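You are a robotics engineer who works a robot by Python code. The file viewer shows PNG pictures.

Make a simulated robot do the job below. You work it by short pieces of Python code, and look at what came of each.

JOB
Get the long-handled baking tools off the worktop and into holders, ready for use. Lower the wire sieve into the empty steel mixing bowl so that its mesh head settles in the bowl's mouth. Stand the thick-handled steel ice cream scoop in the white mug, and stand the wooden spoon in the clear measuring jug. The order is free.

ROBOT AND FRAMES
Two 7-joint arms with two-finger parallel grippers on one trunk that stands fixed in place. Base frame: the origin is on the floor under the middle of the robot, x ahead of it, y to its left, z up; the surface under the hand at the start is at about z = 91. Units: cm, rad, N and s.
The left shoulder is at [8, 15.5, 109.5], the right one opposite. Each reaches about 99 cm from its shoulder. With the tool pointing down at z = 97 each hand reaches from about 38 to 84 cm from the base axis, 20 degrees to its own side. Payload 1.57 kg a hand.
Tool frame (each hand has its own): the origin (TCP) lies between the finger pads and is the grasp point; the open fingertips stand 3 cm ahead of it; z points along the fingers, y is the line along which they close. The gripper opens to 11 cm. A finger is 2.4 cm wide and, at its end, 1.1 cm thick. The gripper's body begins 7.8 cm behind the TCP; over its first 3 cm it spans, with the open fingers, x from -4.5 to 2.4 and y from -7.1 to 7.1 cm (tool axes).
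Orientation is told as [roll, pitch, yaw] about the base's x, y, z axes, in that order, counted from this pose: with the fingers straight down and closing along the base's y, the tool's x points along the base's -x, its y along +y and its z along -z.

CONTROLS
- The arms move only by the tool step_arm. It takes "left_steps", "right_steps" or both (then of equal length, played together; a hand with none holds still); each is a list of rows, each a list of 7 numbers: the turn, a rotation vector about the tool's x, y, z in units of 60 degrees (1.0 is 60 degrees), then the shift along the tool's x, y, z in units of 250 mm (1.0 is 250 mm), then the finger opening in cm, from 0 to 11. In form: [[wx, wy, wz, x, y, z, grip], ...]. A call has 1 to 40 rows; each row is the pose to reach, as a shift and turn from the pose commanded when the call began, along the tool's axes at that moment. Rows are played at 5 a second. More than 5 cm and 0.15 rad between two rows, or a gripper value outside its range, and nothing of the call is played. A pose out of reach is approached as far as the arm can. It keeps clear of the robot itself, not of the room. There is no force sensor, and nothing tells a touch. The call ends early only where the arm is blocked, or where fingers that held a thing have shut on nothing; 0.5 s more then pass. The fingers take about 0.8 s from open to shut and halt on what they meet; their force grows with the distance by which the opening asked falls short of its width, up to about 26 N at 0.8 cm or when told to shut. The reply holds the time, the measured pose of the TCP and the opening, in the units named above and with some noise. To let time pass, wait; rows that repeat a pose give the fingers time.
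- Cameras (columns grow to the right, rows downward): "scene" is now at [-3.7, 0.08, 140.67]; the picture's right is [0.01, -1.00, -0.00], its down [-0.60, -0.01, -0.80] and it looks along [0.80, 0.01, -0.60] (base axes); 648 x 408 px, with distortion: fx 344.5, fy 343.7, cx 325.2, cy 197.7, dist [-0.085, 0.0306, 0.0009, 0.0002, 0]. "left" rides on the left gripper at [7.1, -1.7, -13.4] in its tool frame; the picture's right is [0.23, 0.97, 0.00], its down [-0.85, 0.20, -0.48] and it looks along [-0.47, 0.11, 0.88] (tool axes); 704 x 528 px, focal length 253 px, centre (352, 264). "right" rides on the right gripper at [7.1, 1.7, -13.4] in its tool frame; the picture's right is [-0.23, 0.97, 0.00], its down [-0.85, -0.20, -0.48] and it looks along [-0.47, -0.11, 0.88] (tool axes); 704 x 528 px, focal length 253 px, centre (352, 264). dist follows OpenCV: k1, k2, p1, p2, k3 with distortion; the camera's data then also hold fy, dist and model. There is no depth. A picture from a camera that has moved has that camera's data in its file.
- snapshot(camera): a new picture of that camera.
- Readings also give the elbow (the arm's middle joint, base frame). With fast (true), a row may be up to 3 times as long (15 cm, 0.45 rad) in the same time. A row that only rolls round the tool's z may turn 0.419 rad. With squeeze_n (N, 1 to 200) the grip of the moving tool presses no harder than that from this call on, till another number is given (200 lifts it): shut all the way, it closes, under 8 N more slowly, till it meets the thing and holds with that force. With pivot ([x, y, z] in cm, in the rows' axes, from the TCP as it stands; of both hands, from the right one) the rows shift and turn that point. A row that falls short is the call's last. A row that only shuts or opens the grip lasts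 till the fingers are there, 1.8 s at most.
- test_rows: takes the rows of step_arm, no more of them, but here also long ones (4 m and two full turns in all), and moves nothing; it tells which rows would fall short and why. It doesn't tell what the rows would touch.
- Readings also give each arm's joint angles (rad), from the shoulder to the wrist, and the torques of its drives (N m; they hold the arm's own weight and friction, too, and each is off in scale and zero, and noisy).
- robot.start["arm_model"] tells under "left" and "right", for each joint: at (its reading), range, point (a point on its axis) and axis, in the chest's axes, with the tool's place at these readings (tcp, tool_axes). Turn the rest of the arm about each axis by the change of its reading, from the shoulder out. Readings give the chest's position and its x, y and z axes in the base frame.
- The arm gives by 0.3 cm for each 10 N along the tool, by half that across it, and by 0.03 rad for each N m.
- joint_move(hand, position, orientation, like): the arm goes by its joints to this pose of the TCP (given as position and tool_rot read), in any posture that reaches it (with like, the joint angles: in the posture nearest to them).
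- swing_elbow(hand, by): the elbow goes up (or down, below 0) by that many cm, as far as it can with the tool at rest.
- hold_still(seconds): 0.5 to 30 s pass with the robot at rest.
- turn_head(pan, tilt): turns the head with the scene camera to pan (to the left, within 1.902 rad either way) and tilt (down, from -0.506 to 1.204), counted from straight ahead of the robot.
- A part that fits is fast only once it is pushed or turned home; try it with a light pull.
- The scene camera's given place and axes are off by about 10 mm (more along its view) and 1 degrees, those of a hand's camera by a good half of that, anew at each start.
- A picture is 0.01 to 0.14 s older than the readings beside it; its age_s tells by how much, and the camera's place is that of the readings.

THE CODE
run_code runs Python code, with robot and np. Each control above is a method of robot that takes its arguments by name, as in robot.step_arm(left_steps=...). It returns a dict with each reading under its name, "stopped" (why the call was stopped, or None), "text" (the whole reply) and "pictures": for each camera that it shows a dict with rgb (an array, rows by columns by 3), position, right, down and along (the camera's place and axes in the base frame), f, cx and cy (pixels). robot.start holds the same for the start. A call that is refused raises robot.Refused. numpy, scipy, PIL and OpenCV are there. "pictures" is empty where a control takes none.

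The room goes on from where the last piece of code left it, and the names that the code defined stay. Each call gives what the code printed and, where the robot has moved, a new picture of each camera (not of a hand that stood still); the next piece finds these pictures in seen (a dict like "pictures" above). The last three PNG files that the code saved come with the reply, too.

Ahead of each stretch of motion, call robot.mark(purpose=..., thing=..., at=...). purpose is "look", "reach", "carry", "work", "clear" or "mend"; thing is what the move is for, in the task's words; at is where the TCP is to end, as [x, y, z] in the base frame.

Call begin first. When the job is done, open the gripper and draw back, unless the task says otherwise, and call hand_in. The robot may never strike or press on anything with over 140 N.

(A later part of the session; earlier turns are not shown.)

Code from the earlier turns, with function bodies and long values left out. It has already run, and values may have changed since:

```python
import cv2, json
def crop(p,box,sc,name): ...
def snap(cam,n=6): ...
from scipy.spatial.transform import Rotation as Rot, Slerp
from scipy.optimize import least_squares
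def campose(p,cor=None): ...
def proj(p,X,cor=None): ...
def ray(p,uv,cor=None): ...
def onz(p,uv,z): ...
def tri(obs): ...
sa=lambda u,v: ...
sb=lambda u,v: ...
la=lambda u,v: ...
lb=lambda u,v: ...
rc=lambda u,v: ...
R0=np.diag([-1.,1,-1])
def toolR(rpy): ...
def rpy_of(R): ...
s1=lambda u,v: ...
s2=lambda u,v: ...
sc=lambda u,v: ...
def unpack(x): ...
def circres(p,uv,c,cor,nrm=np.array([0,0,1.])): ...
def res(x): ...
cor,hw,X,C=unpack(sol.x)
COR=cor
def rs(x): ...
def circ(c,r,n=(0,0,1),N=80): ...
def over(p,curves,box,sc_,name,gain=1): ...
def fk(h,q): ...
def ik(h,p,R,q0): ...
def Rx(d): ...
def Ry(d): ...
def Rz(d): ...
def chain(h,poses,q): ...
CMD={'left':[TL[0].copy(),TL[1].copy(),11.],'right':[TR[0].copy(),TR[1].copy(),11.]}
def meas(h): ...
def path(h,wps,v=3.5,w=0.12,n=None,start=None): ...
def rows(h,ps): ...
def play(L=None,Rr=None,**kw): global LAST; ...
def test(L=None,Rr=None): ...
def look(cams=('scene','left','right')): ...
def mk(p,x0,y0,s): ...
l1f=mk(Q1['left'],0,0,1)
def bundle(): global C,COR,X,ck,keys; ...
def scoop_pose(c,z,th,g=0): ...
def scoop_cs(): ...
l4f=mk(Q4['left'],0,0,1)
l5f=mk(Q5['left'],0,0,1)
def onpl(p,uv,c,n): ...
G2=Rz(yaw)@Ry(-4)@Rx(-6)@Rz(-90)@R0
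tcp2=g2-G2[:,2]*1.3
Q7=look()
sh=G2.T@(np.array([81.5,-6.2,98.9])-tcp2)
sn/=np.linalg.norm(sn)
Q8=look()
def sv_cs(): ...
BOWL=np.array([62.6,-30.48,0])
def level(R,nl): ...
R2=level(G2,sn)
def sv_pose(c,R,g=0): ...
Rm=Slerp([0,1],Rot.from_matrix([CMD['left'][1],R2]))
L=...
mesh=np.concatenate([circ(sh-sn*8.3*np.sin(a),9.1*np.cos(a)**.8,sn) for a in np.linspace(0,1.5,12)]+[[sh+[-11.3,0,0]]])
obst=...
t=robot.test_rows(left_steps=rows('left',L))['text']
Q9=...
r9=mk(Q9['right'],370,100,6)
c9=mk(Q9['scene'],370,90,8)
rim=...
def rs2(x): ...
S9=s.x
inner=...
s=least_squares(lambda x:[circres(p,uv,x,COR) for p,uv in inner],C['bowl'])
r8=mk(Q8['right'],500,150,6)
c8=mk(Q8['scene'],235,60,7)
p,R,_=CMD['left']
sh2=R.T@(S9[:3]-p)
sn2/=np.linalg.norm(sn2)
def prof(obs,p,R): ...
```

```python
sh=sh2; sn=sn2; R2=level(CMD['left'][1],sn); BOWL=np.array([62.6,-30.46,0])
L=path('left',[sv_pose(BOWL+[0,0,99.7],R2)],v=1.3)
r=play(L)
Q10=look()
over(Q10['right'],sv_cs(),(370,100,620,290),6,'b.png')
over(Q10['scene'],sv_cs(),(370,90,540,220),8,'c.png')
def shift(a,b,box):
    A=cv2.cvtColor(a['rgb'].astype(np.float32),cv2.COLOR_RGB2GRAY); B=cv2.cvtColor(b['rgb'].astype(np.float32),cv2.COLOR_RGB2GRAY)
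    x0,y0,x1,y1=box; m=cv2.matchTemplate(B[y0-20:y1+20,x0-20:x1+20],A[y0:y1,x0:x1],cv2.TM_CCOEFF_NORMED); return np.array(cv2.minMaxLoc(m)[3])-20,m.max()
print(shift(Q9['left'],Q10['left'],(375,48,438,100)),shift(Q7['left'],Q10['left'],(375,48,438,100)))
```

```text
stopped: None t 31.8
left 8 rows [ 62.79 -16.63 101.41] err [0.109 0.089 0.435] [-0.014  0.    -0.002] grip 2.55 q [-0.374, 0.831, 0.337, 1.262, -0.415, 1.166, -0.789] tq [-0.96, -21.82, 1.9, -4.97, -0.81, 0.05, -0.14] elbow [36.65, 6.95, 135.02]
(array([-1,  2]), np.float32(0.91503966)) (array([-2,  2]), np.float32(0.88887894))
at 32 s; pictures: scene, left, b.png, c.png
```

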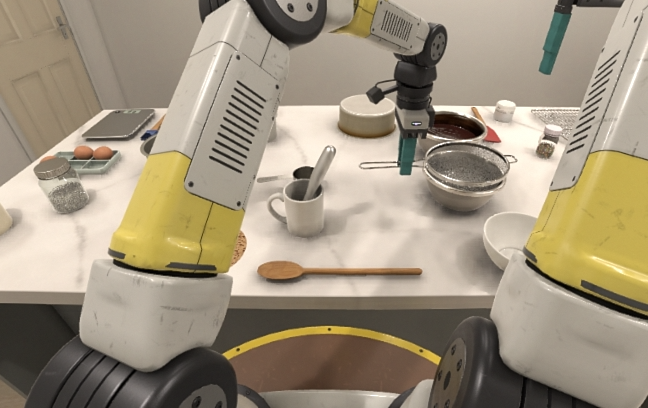

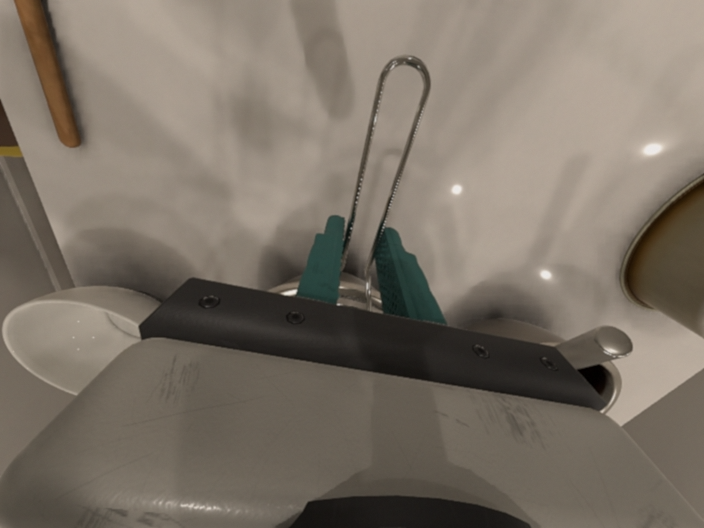

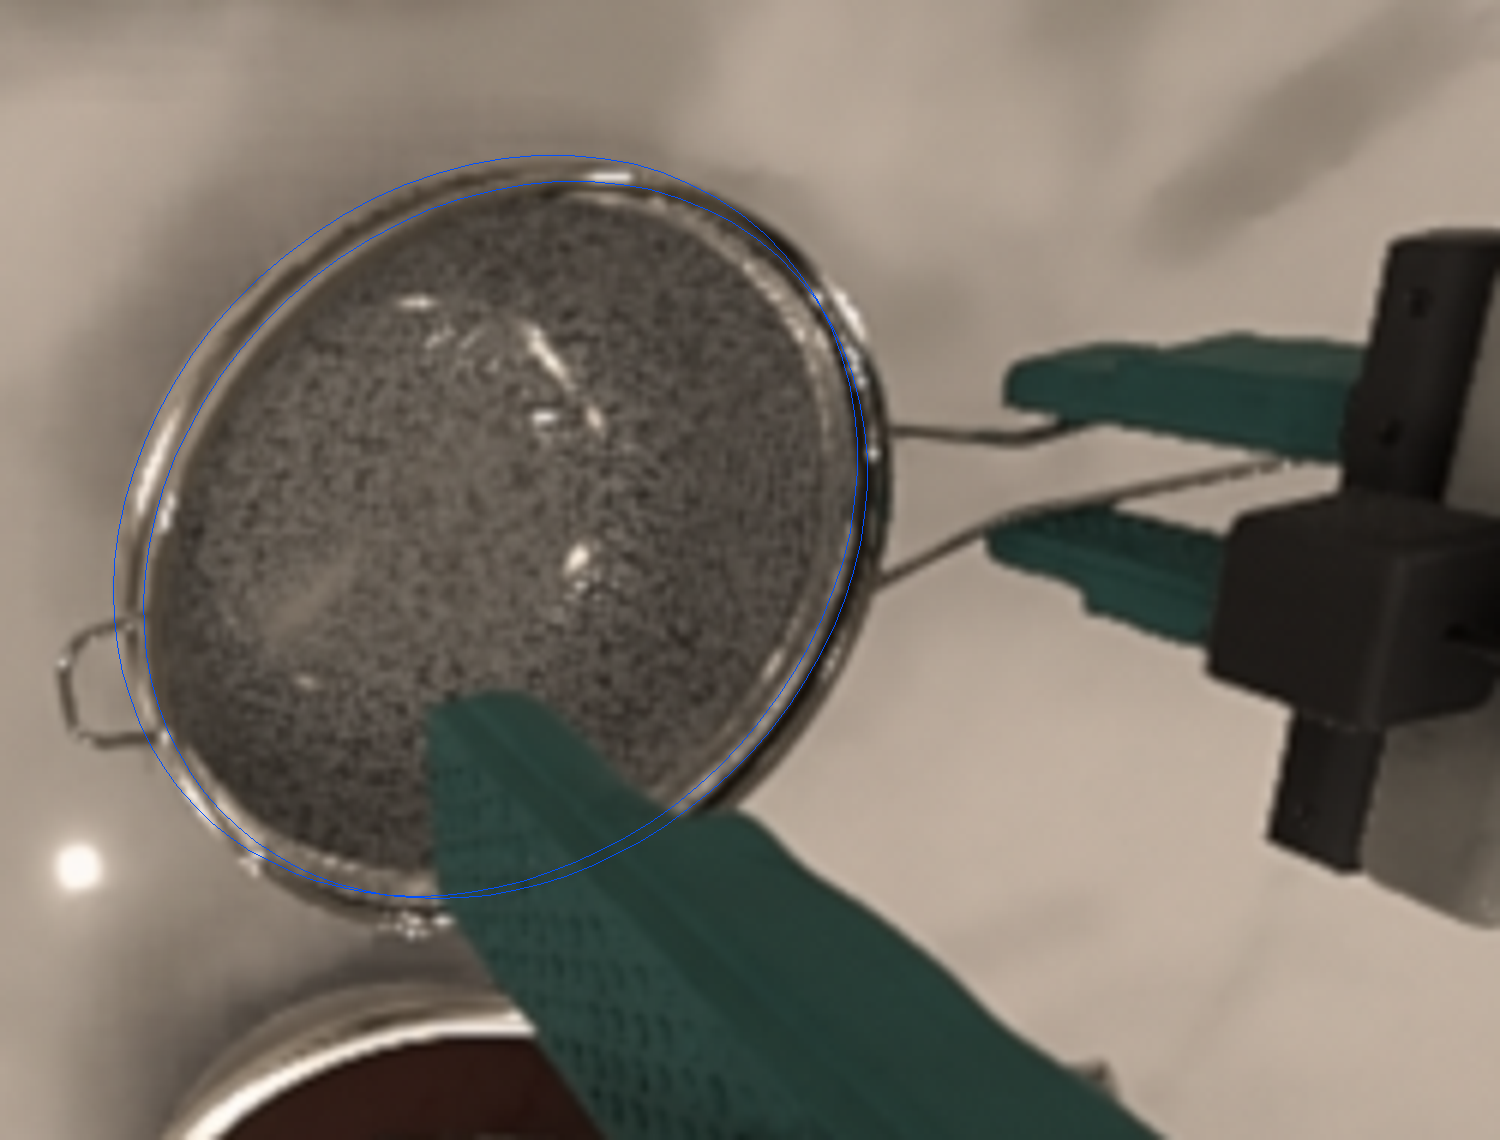

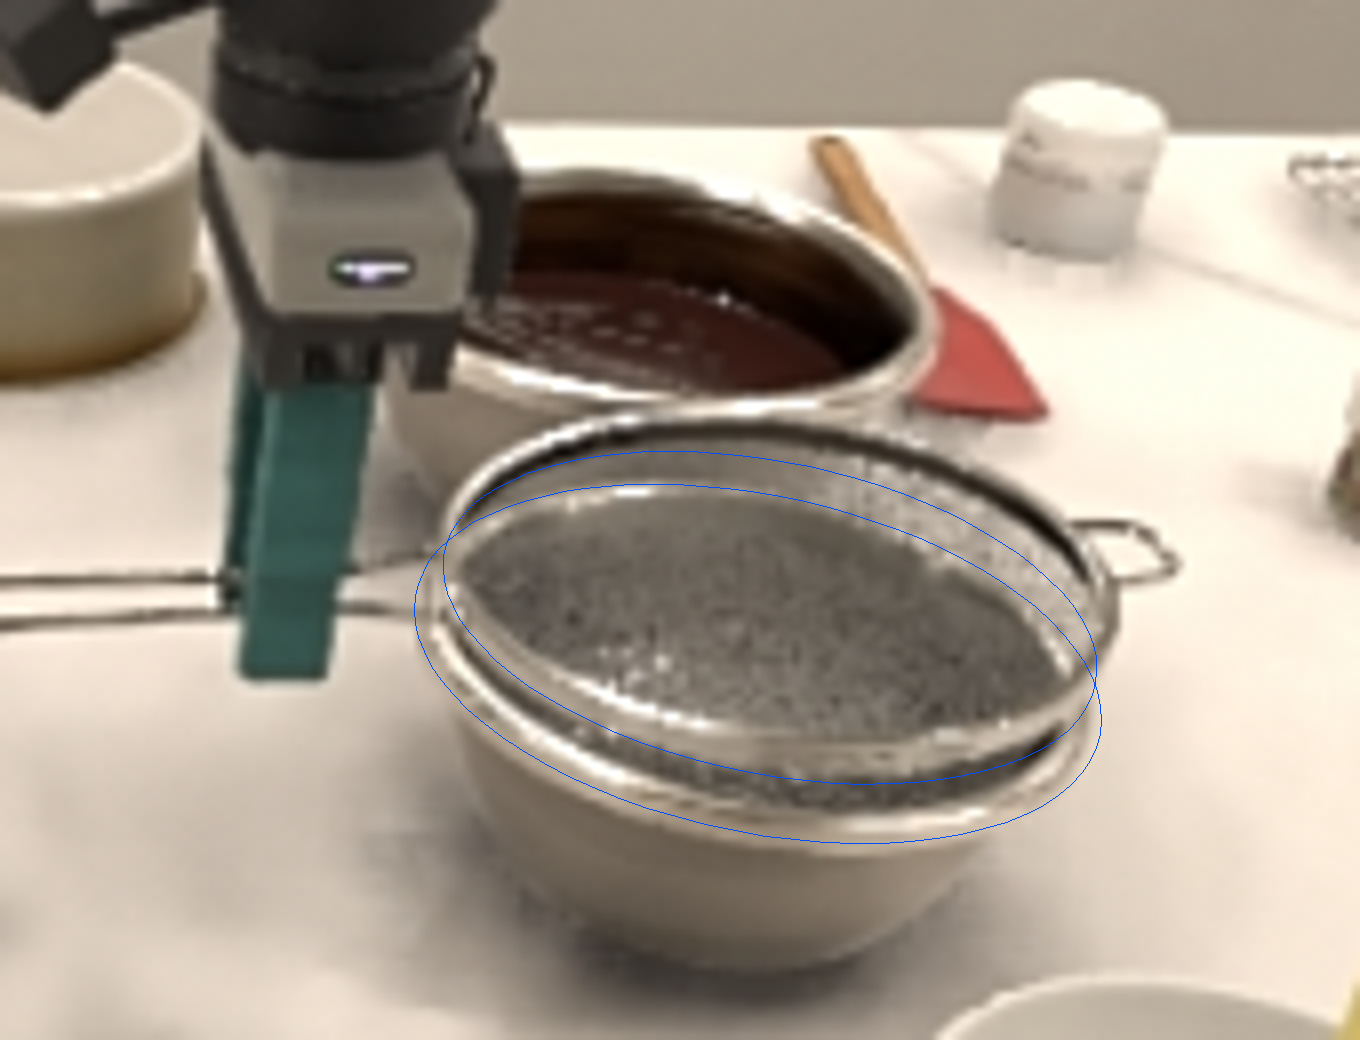

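```python
p,R,_=CMD['left']; p=p+[0,0,.4]; back=p+[-0.3,0,6.5]
robot.mark(purpose='clear',thing='wire sieve',at=[float(a) for a in back])
L=[[p,R,5.5]]+path('left',[(back,R,5.5)],v=2.5,start=[p,R,5.5])
r=play(L)
Q11=look()
crop(Q11['right'],(370,100,620,290),6,'b.png')
crop(Q11['scene'],(350,110,540,220),8,'c.png')
l9f=mk(Q9['left'],0,0,1); l10f=mk(Q10['left'],0,0,1)
print(tri([la(98,103),l1f(80.5,131),l9f(139,142),l10f(73,148),l4f(121,69.5),l5f(167,73)]))
```

```text
stopped: None t 33.5
left 6 rows [ 62.34 -16.75 107.9 ] err [-0.041 -0.031  0.025] [ 0.005  0.002 -0.004] grip 5.56 q [-0.403, 0.782, 0.346, 1.159, -0.398, 1.326, -0.808] tq [-1.8, -24.52, 2.55, -6.24, -0.36, -0.15, -0.04] elbow [35.28, 6.58, 136.58]
(array([ 38.827, -16.923,  91.909]), [array([1.2, 1.1]), array([-3.2, -0.2]), array([0.2, 0.2]), array([-3.6,  2.1]), array([ 1.1, -1.6]), array([1.6, 0.1])])
at 33 s; pictures: scene, left, b.png, c.png
```

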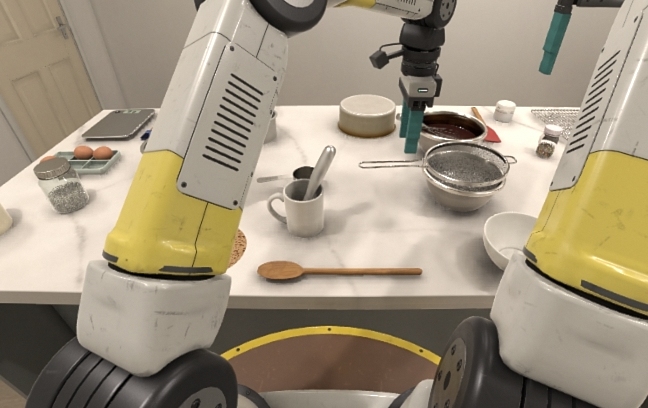

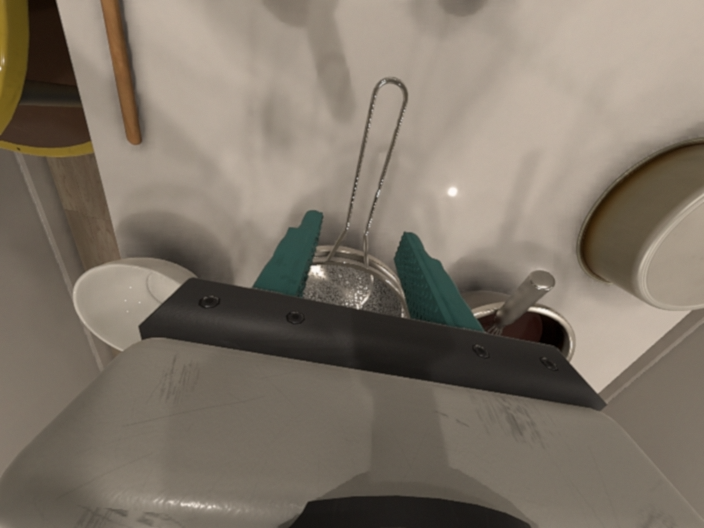

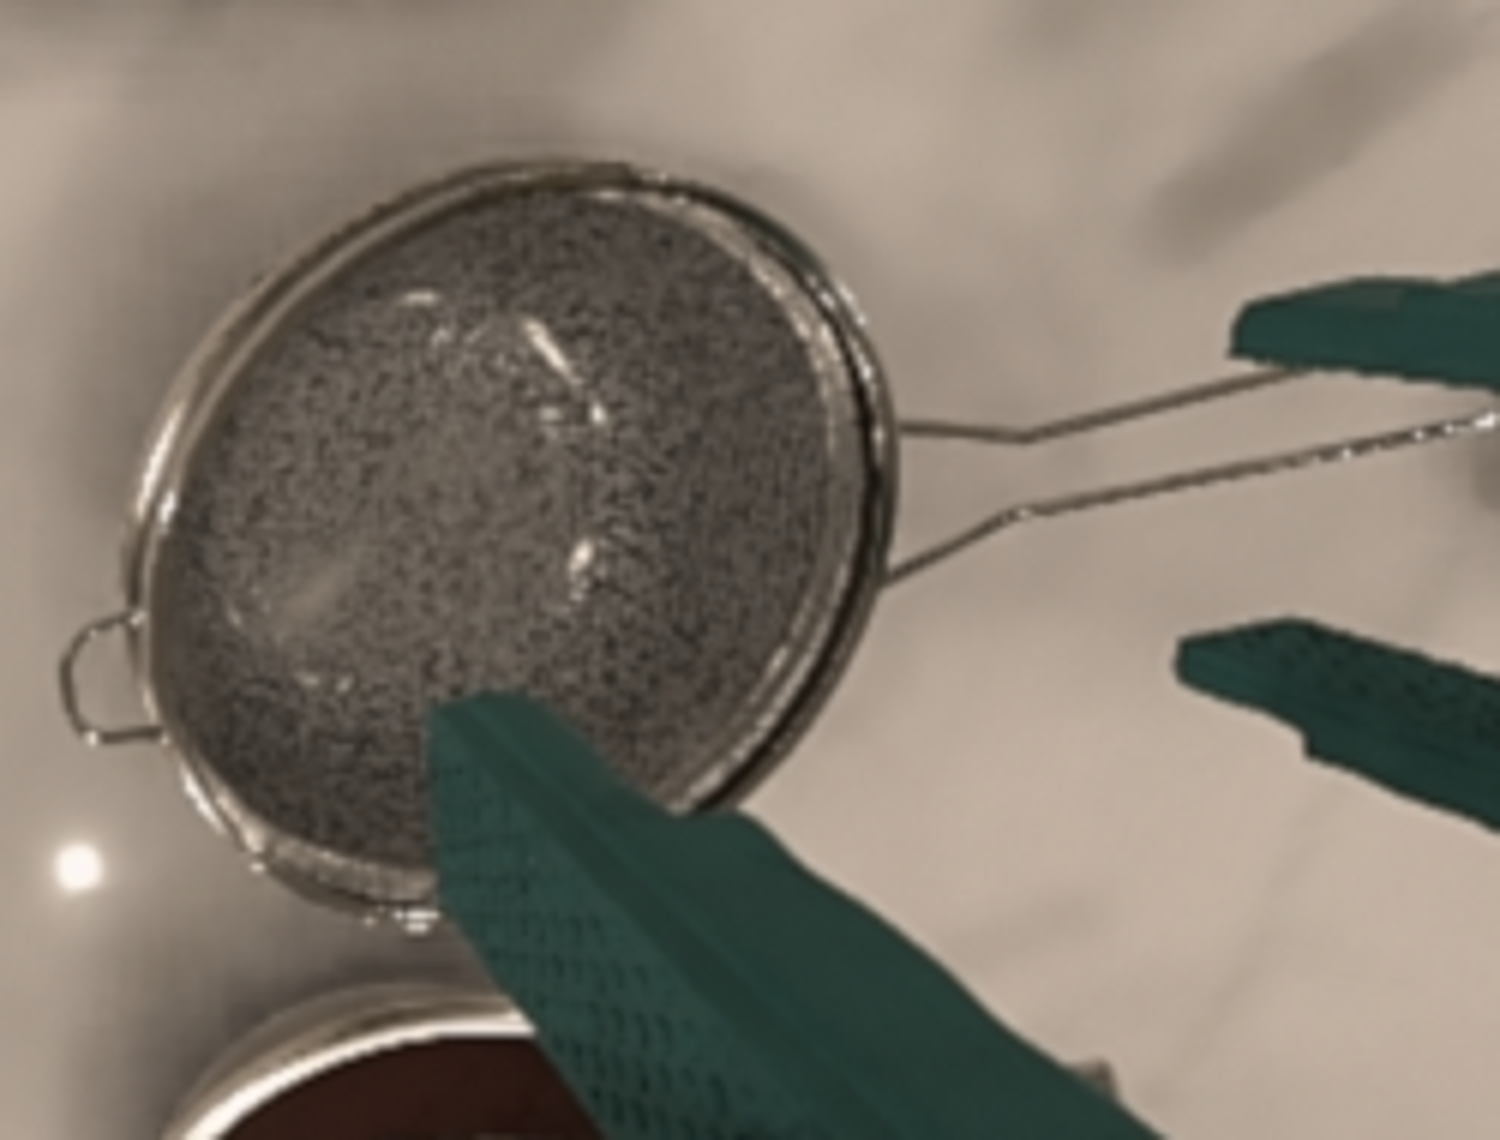

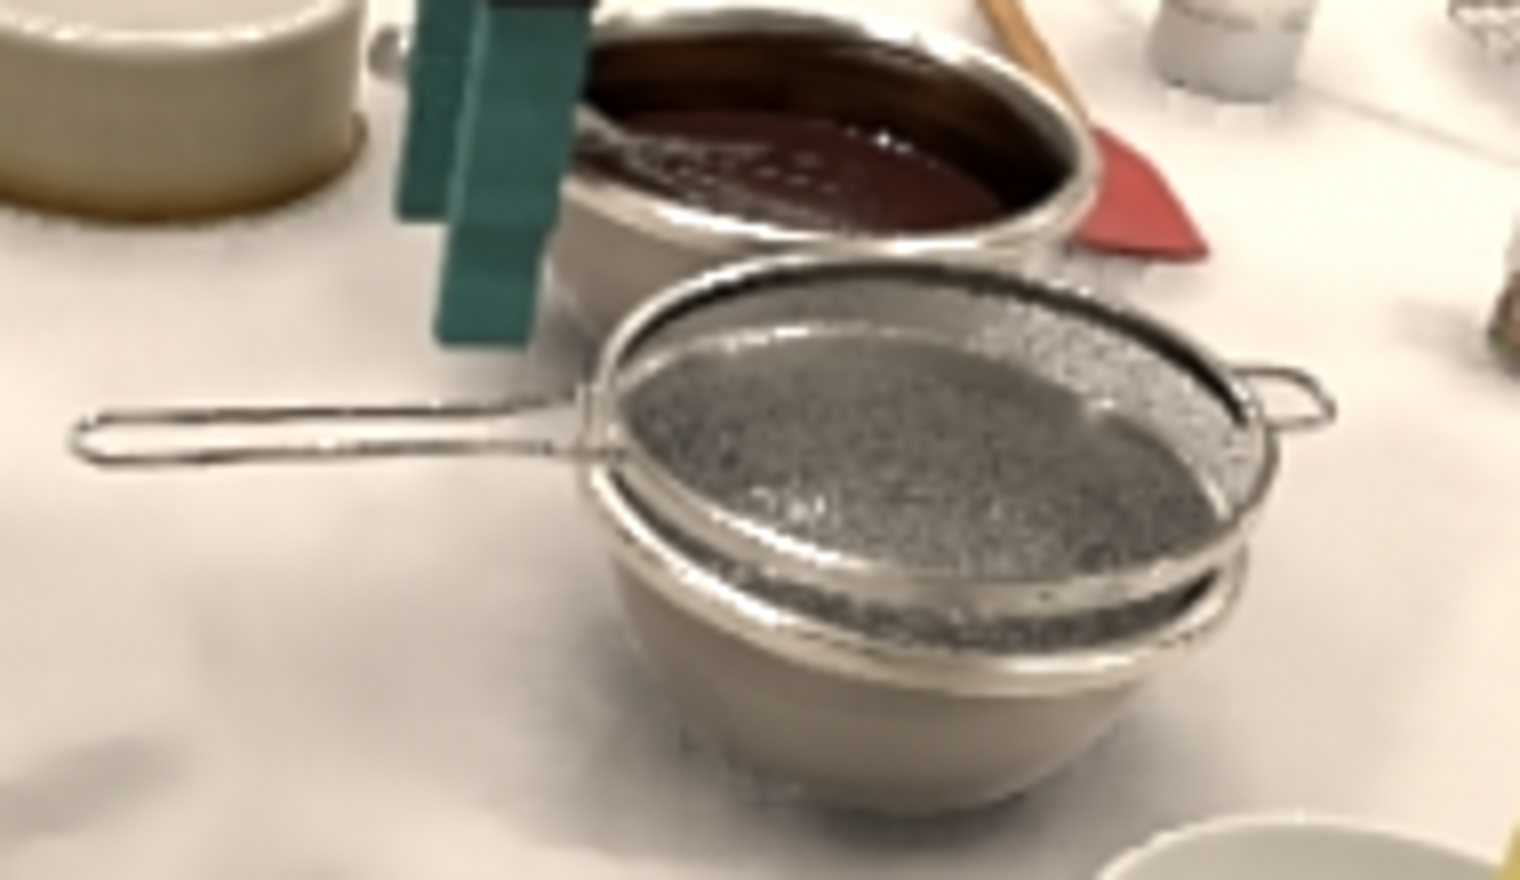

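```python
PH=8
G3=Rz(0.3)@Rx(PH)@Rz(-90)@R0; g3=np.array([38.75,-9.5,91.7]); tcp3=g3-G3[:,2]*2.3
L=path('left',[((47,-13.5,108),Rx(5)@Rz(-90)@R0,5),(tcp3-G3[:,2]*4.5,G3,4.5)])
t=robot.test_rows(left_steps=rows('left',L+path('left',[(tcp3,G3,4)],start=L[-1])))['text']; print(t)
if 'every row' in t:
    robot.mark(purpose='reach',thing='wooden spoon',at=[float(a) for a in tcp3])
    r=play(L)
    Q12=look()
    cs=[[X[k]] for k in X if 'spoon' in k]+[[g3],np.linspace([33.64,-25,90.79],[33.64,5,90.79],5)]
    over(Q12['left'],cs,(200,0,560,340),3,'a.png')
    over(Q12['scene'],cs,(240,170,460,310),6,'b.png')
```

```text
every row is in reach
stopped: None t 36.1
left 11 rows [ 38.76 -10.42  98.63] err [0.005 0.026 0.196] [-0.004 -0.004 -0.003] grip 4.53 q [-0.511, 0.442, 0.342, 2.087, -0.443, 0.909, -0.405] tq [-0.69, -16.02, 1.69, -4.51, -0.37, 0.03, -0.02] elbow [24.75, 10.04, 144.41]
at 36 s; pictures: scene, left, a.png, b.png
```

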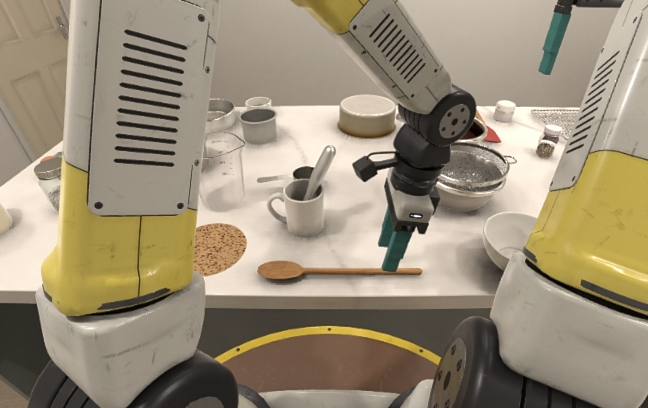

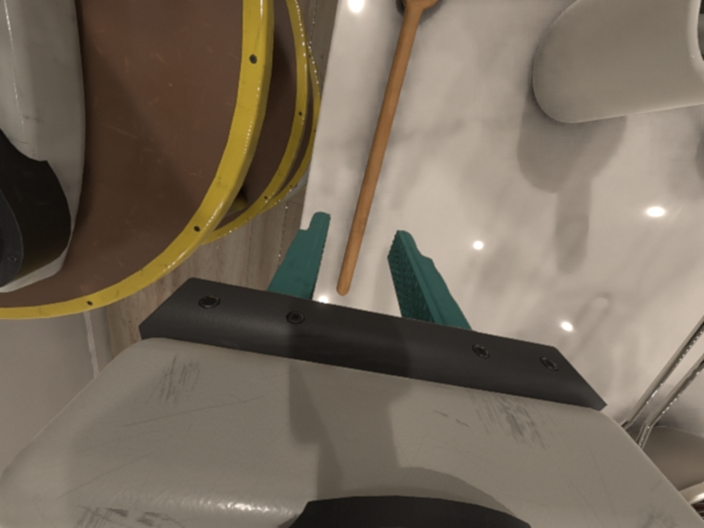

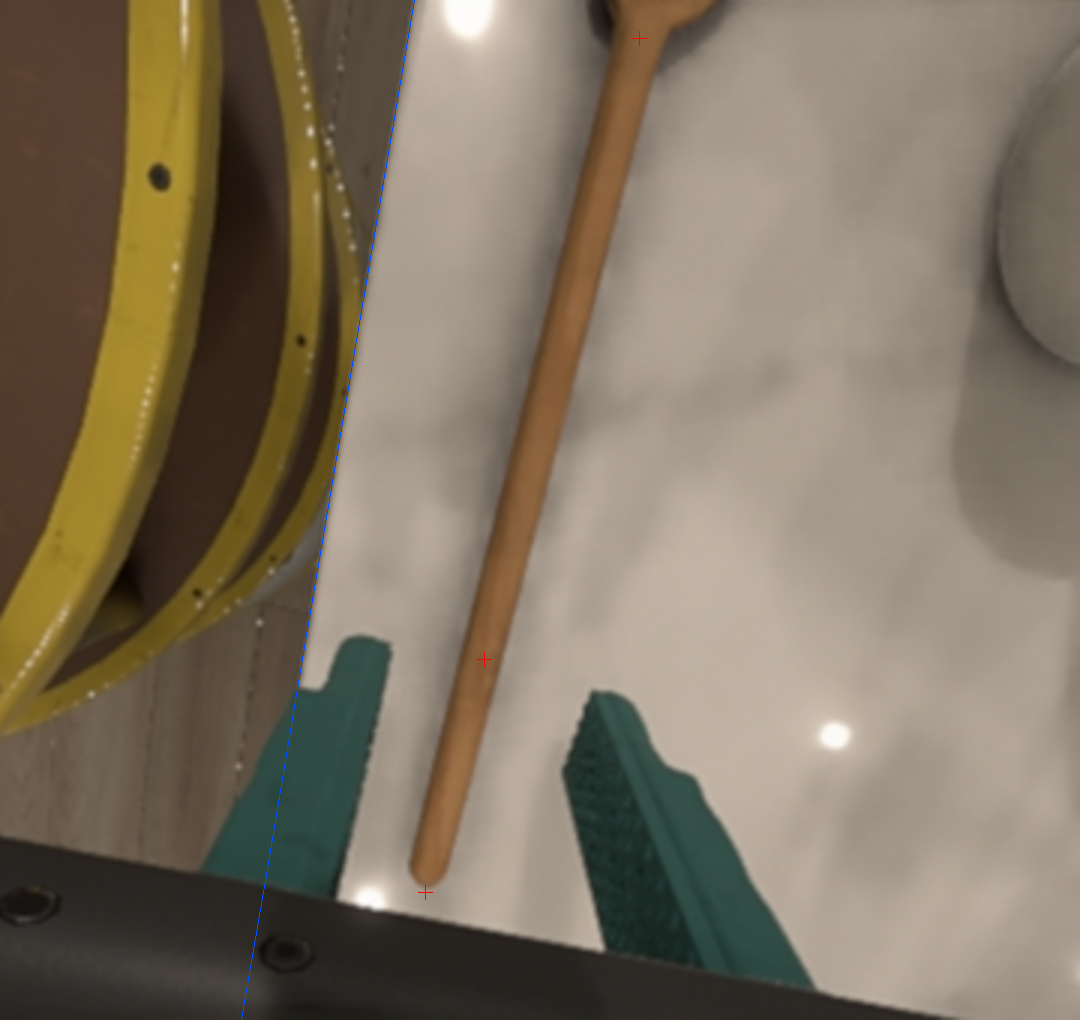

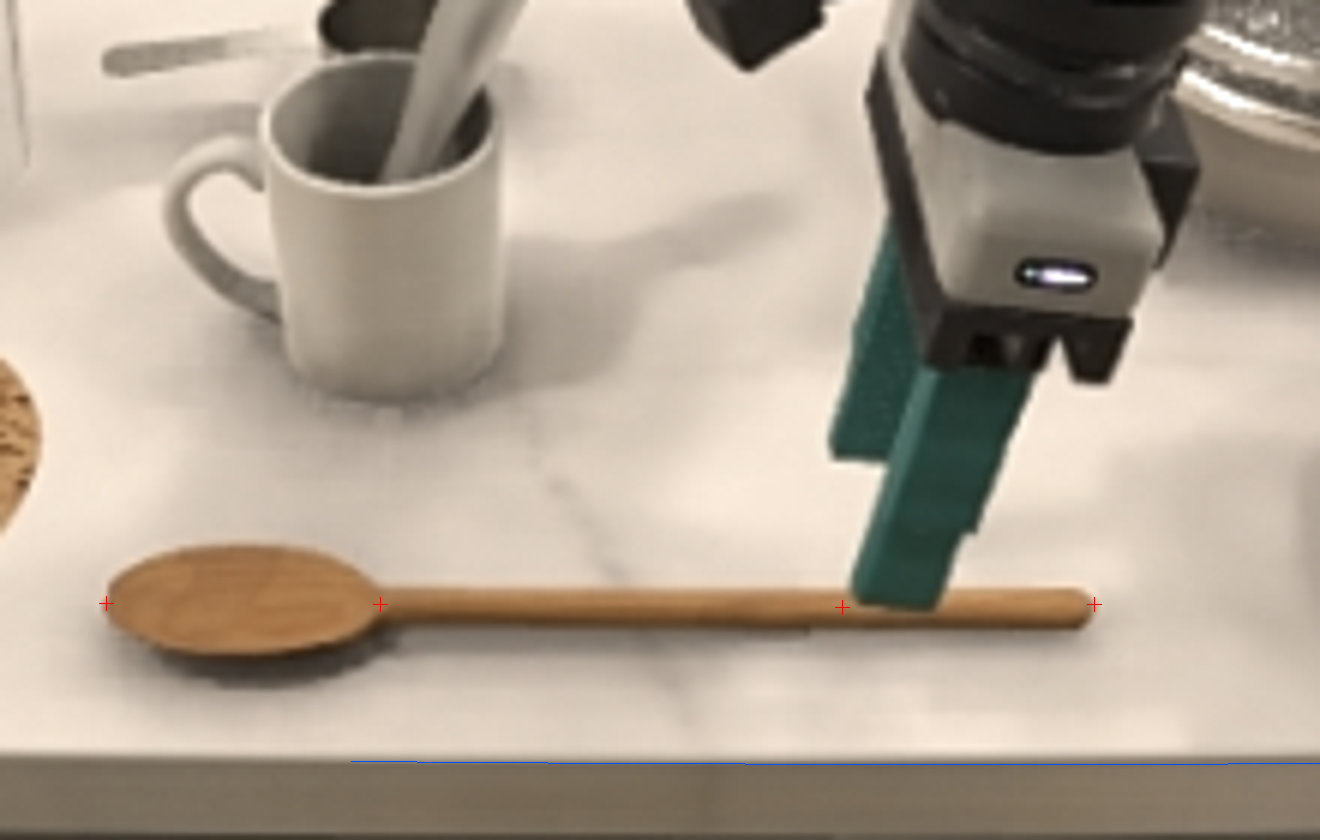

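```python
g3=np.array([38.73,-9.5,91.7]); tcp3=g3-G3[:,2]*2.42
L=path('left',[(tcp3,G3,3.5)],v=1.8)+[[tcp3,G3,0]]
r=play(L)
Q13=look(('scene','left'))
over(Q13['left'],cs,(200,0,560,340),3,'a.png')
over(Q13['scene'],cs,(240,170,460,310),6,'b.png')
st=G3.T@(np.array([38.6,12.8,91.9])-tcp3); se=G3.T@(np.array([38.77,-17,91.7])-tcp3)
AZ3=-30; d3=np.array([np.cos(np.radians(AZ3)),np.sin(np.radians(AZ3)),0]); JUG=np.r_[C['jug'][:2],0]
def spoon_pose(c,z,th,g=0):
    R=Rz(AZ3+90)@Rx(-(90-th))@Rx(PH)@Rz(-90)@R0
    return (JUG+d3*c+[0,0,z]-R@st,R,g)
def sp_R(yaw,rot): return Rz(yaw)@Rx(PH-rot)@Rz(-90)@R0
L=path('left',[(tcp3+[0,.5,7],sp_R(0,2),0),((46,1,118),sp_R(15,27),0),((58,14,129),sp_R(42,54),0),spoon_pose(-.5,107.5,22)],v=3.3,w=.11)
for p,R,g in L: print(p,p+R@st,p+R@se)
print(robot.test_rows(left_steps=rows('left',L+path('left',[spoon_pose(-2.3,99,24),spoon_pose(-3.7,91.6,29)],start=L[-1])))['text'])
```

```text
stopped: None t 38.4
left 6 rows [38.84 -9.85 94.2 ] err [ 0.108 -0.013  0.104] [ 0.003  0.    -0.001] grip 1.12 q [-0.52, 0.515, 0.302, 2.131, -0.506, 0.805, -0.36] tq [-0.53, -15.56, 1.64, -4.51, -0.29, 0.2, 0.01] elbow [26.97, 8.62, 143.38]
[38.732 -9.822 95.185] [38.644 12.811 92.944] [ 38.755 -16.989  92.802]
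[38.732 -9.711 97.359] [38.697 12.903 94.932] [ 38.738 -16.898  95.035]
[ 38.732  -9.395 100.608] [38.718 13.163 97.71 ] [ 38.732 -16.63   98.436]
[ 38.972  -8.728 103.784] [ 38.776  13.71  100.074] [ 39.038 -16.036 101.874]
[ 39.727  -7.493 106.705] [ 38.96   14.687 101.731] [ 39.997 -14.892 105.211]
[ 40.796  -5.931 109.363] [ 39.24   15.819 102.899] [ 41.357 -13.398 108.373]
[ 42.056  -4.185 111.817] [ 39.603  16.947 103.773] [ 42.957 -11.672 111.378]
[ 43.433  -2.335 114.127] [ 40.047  17.99  104.499] [ 44.702  -9.78  114.26 ]
[ 44.884  -0.434 116.35 ] [ 40.574  18.911 105.193] [ 46.533  -7.771 117.053]
[ 46.372   1.469 118.547] [ 41.186  19.698 105.974] [ 48.401  -5.699 119.797]
[ 47.915   3.326 120.745] [ 41.945  20.324 106.864] [ 50.332  -3.607 122.518]
[ 49.544   5.182 122.882] [ 42.907  20.822 107.762] [ 52.346  -1.449 125.169]
[ 51.281   7.082 124.889] [ 44.113  21.233 108.591] [ 54.453   0.823 127.687]
[ 53.155   9.067 126.678] [ 45.611  21.599 109.262] [ 56.67    3.254 129.981]
[ 55.171  11.148 128.09 ] [ 47.429  21.968 109.644] [ 58.985   5.846 131.885]
[ 57.312  13.313 128.907] [ 49.557  22.4   109.554] [ 61.366   8.566 133.161]
[ 59.612  15.573 129.102] [ 52.055  22.968 108.966] [ 63.838  11.411 133.779]
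[ 61.995  17.802 129.216] [ 54.909  23.653 108.412] [ 66.304  14.221 134.283]
[ 64.418  19.989 129.287] [ 58.01   24.451 107.926] [ 68.731  16.979 134.71 ]
[ 66.049  21.431 129.309] [ 60.175  25.044 107.636] [ 70.325  18.795 134.95 ]
[ 66.867  22.149 129.312] [ 61.28   25.359 107.5  ] [ 71.115  19.697 135.056]
every row is in reach
at 38 s; pictures: scene, left, a.png, b.png
```

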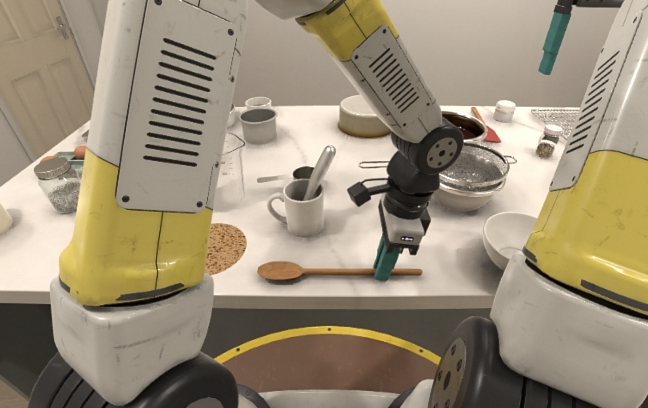

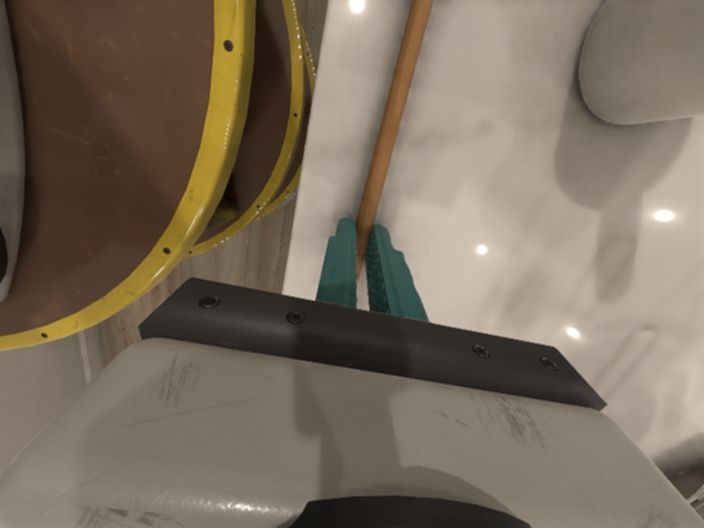

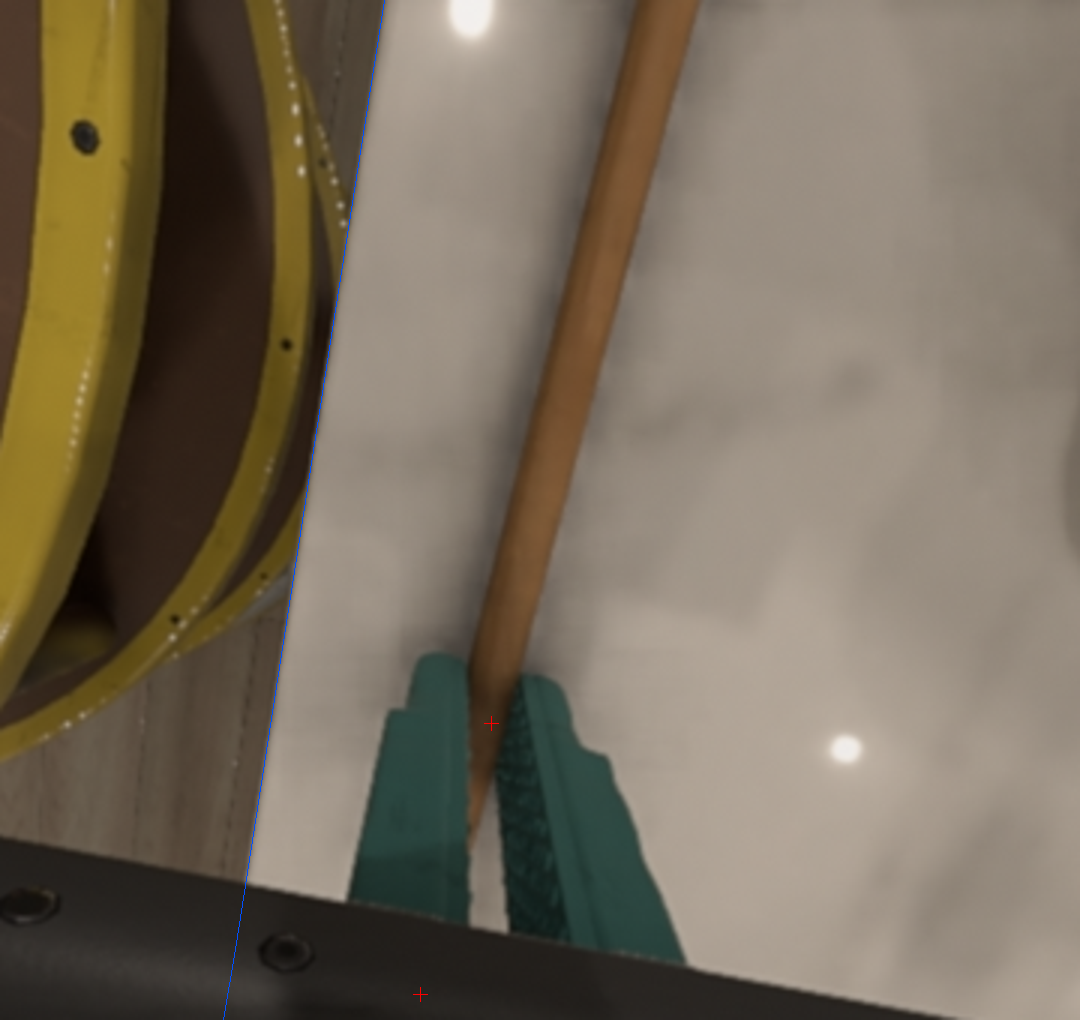

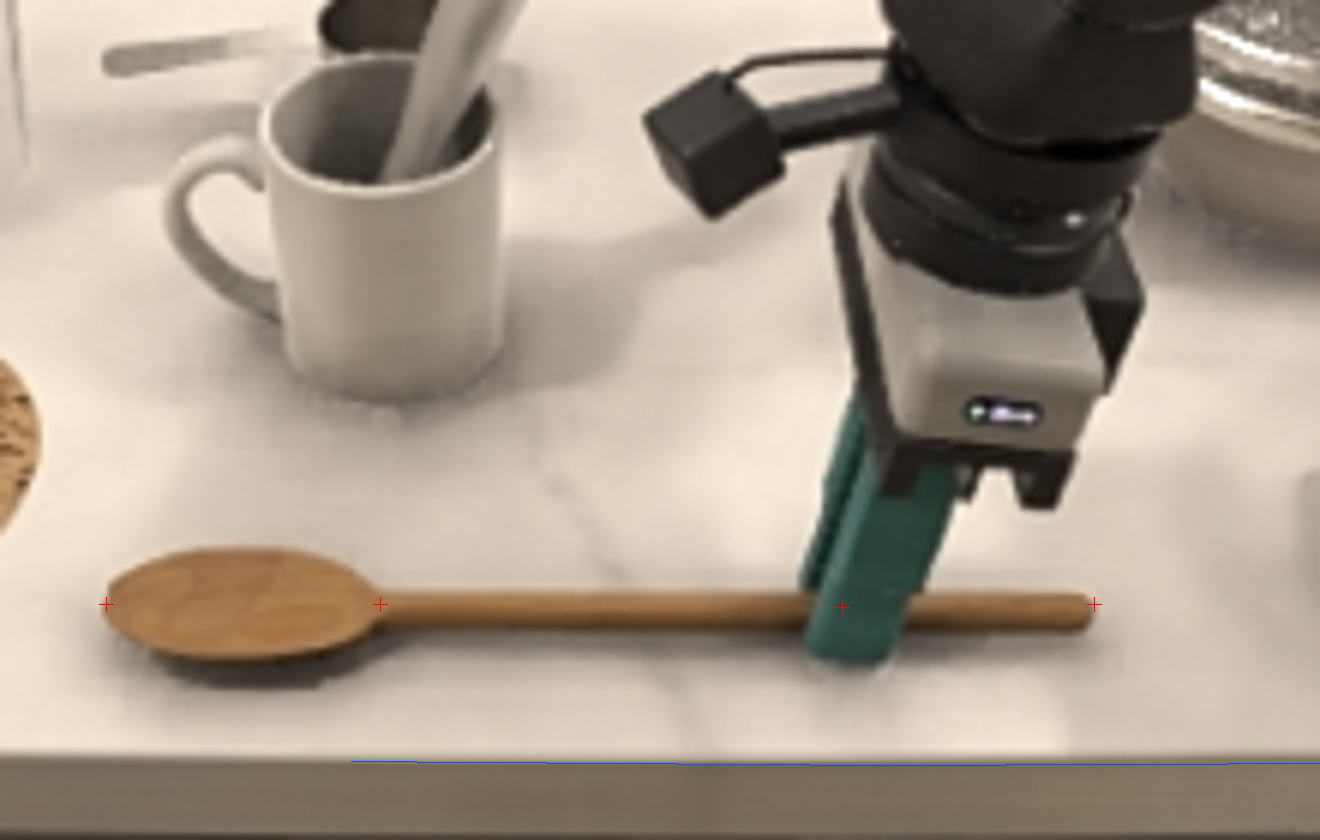

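```python
robot.mark(purpose='carry',thing='wooden spoon',at=[float(a) for a in spoon_pose(-3.7,91.6,29)[0]])
r=play(L)
Q14=look(('scene','left'))
def sp_cs():
    p,R,_=CMD['left']
    return [[p+R@st],[p+R@se],circ(C['jug'][:3],C['jug'][3]),circ(JUG+[0,0,91],4.9)]
over(Q14['scene'],sp_cs(),(140,0,320,220),5,'b.png')
over(Q14['left'],sp_cs()[:2],(200,0,560,340),3,'a.png')
```

```text
stopped: None t 43.8
left 21 rows [ 66.89  22.15 129.45] err [0.023 0.001 0.138] [ 0.002 -0.001  0.001] grip 1.11 q [0.225, 0.086, -0.066, 1.716, 0.944, 0.75, -1.415] tq [-0.4, -14.62, 0.94, -7.53, 0.48, -0.22, 0.0] elbow [15.08, 23.62, 147.46]
at 44 s; pictures: scene, left, b.png, a.png
```

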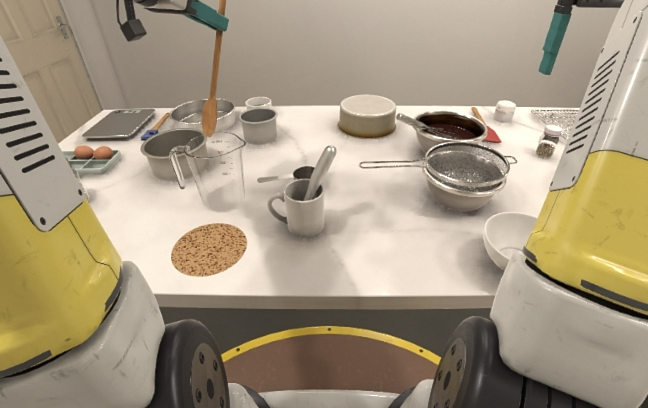

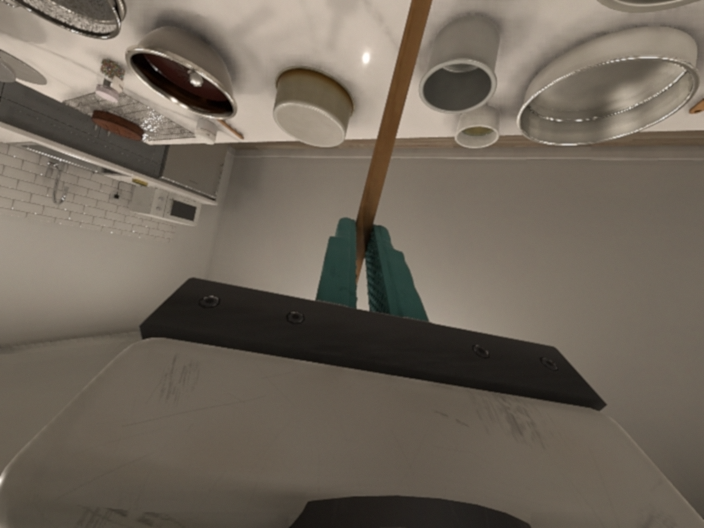

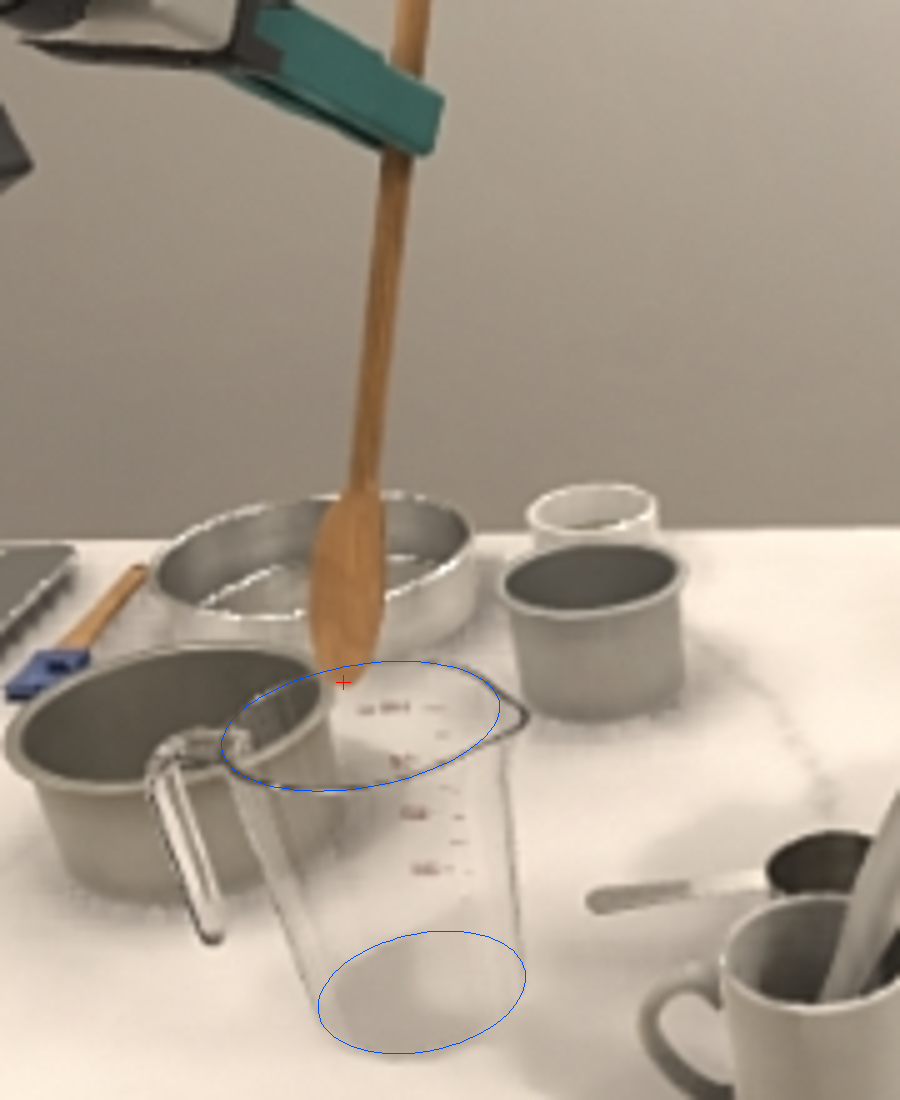

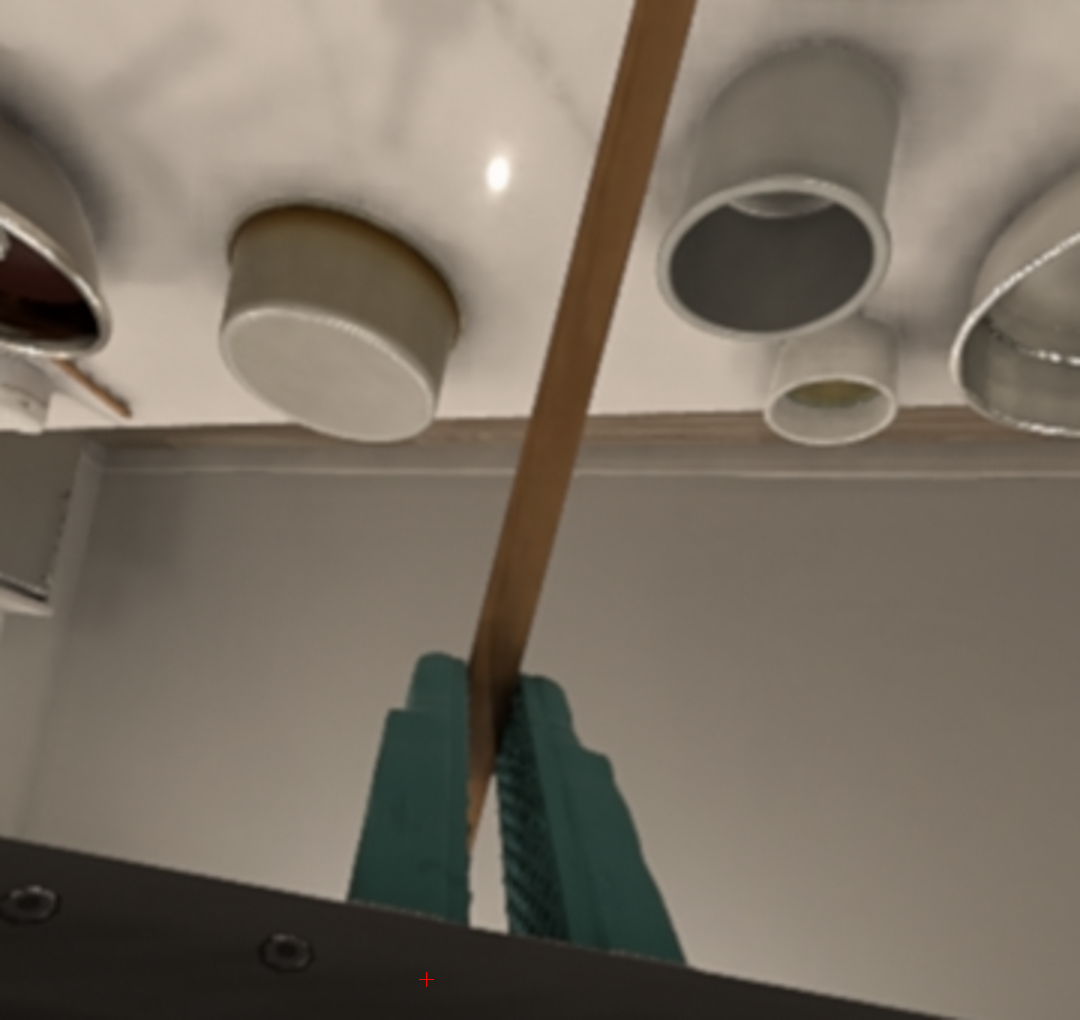

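```python
L=path('left',[spoon_pose(-2.2,99,25),spoon_pose(-3.8,91.7,30.5)],v=2.0,w=.06)
r=play(L)
Q15=look(('scene','left'))
over(Q15['scene'],sp_cs(),(140,30,320,220),6,'b.png')
over(Q15['left'],sp_cs()[:3],(200,0,600,340),3,'a.png')
```

```text
stopped: None t 46.4
left 11 rows [ 66.67  22.19 112.47] err [-0.07  -0.032  0.15 ] [ 0.    -0.004  0.002] grip 1.11 q [0.265, 0.239, -0.045, 1.941, 1.134, 0.564, -1.77] tq [-0.72, -17.19, 1.27, -6.89, 0.12, 0.17, 0.0] elbow [20.41, 24.96, 145.87]
at 46 s; pictures: scene, left, b.png, a.png
```

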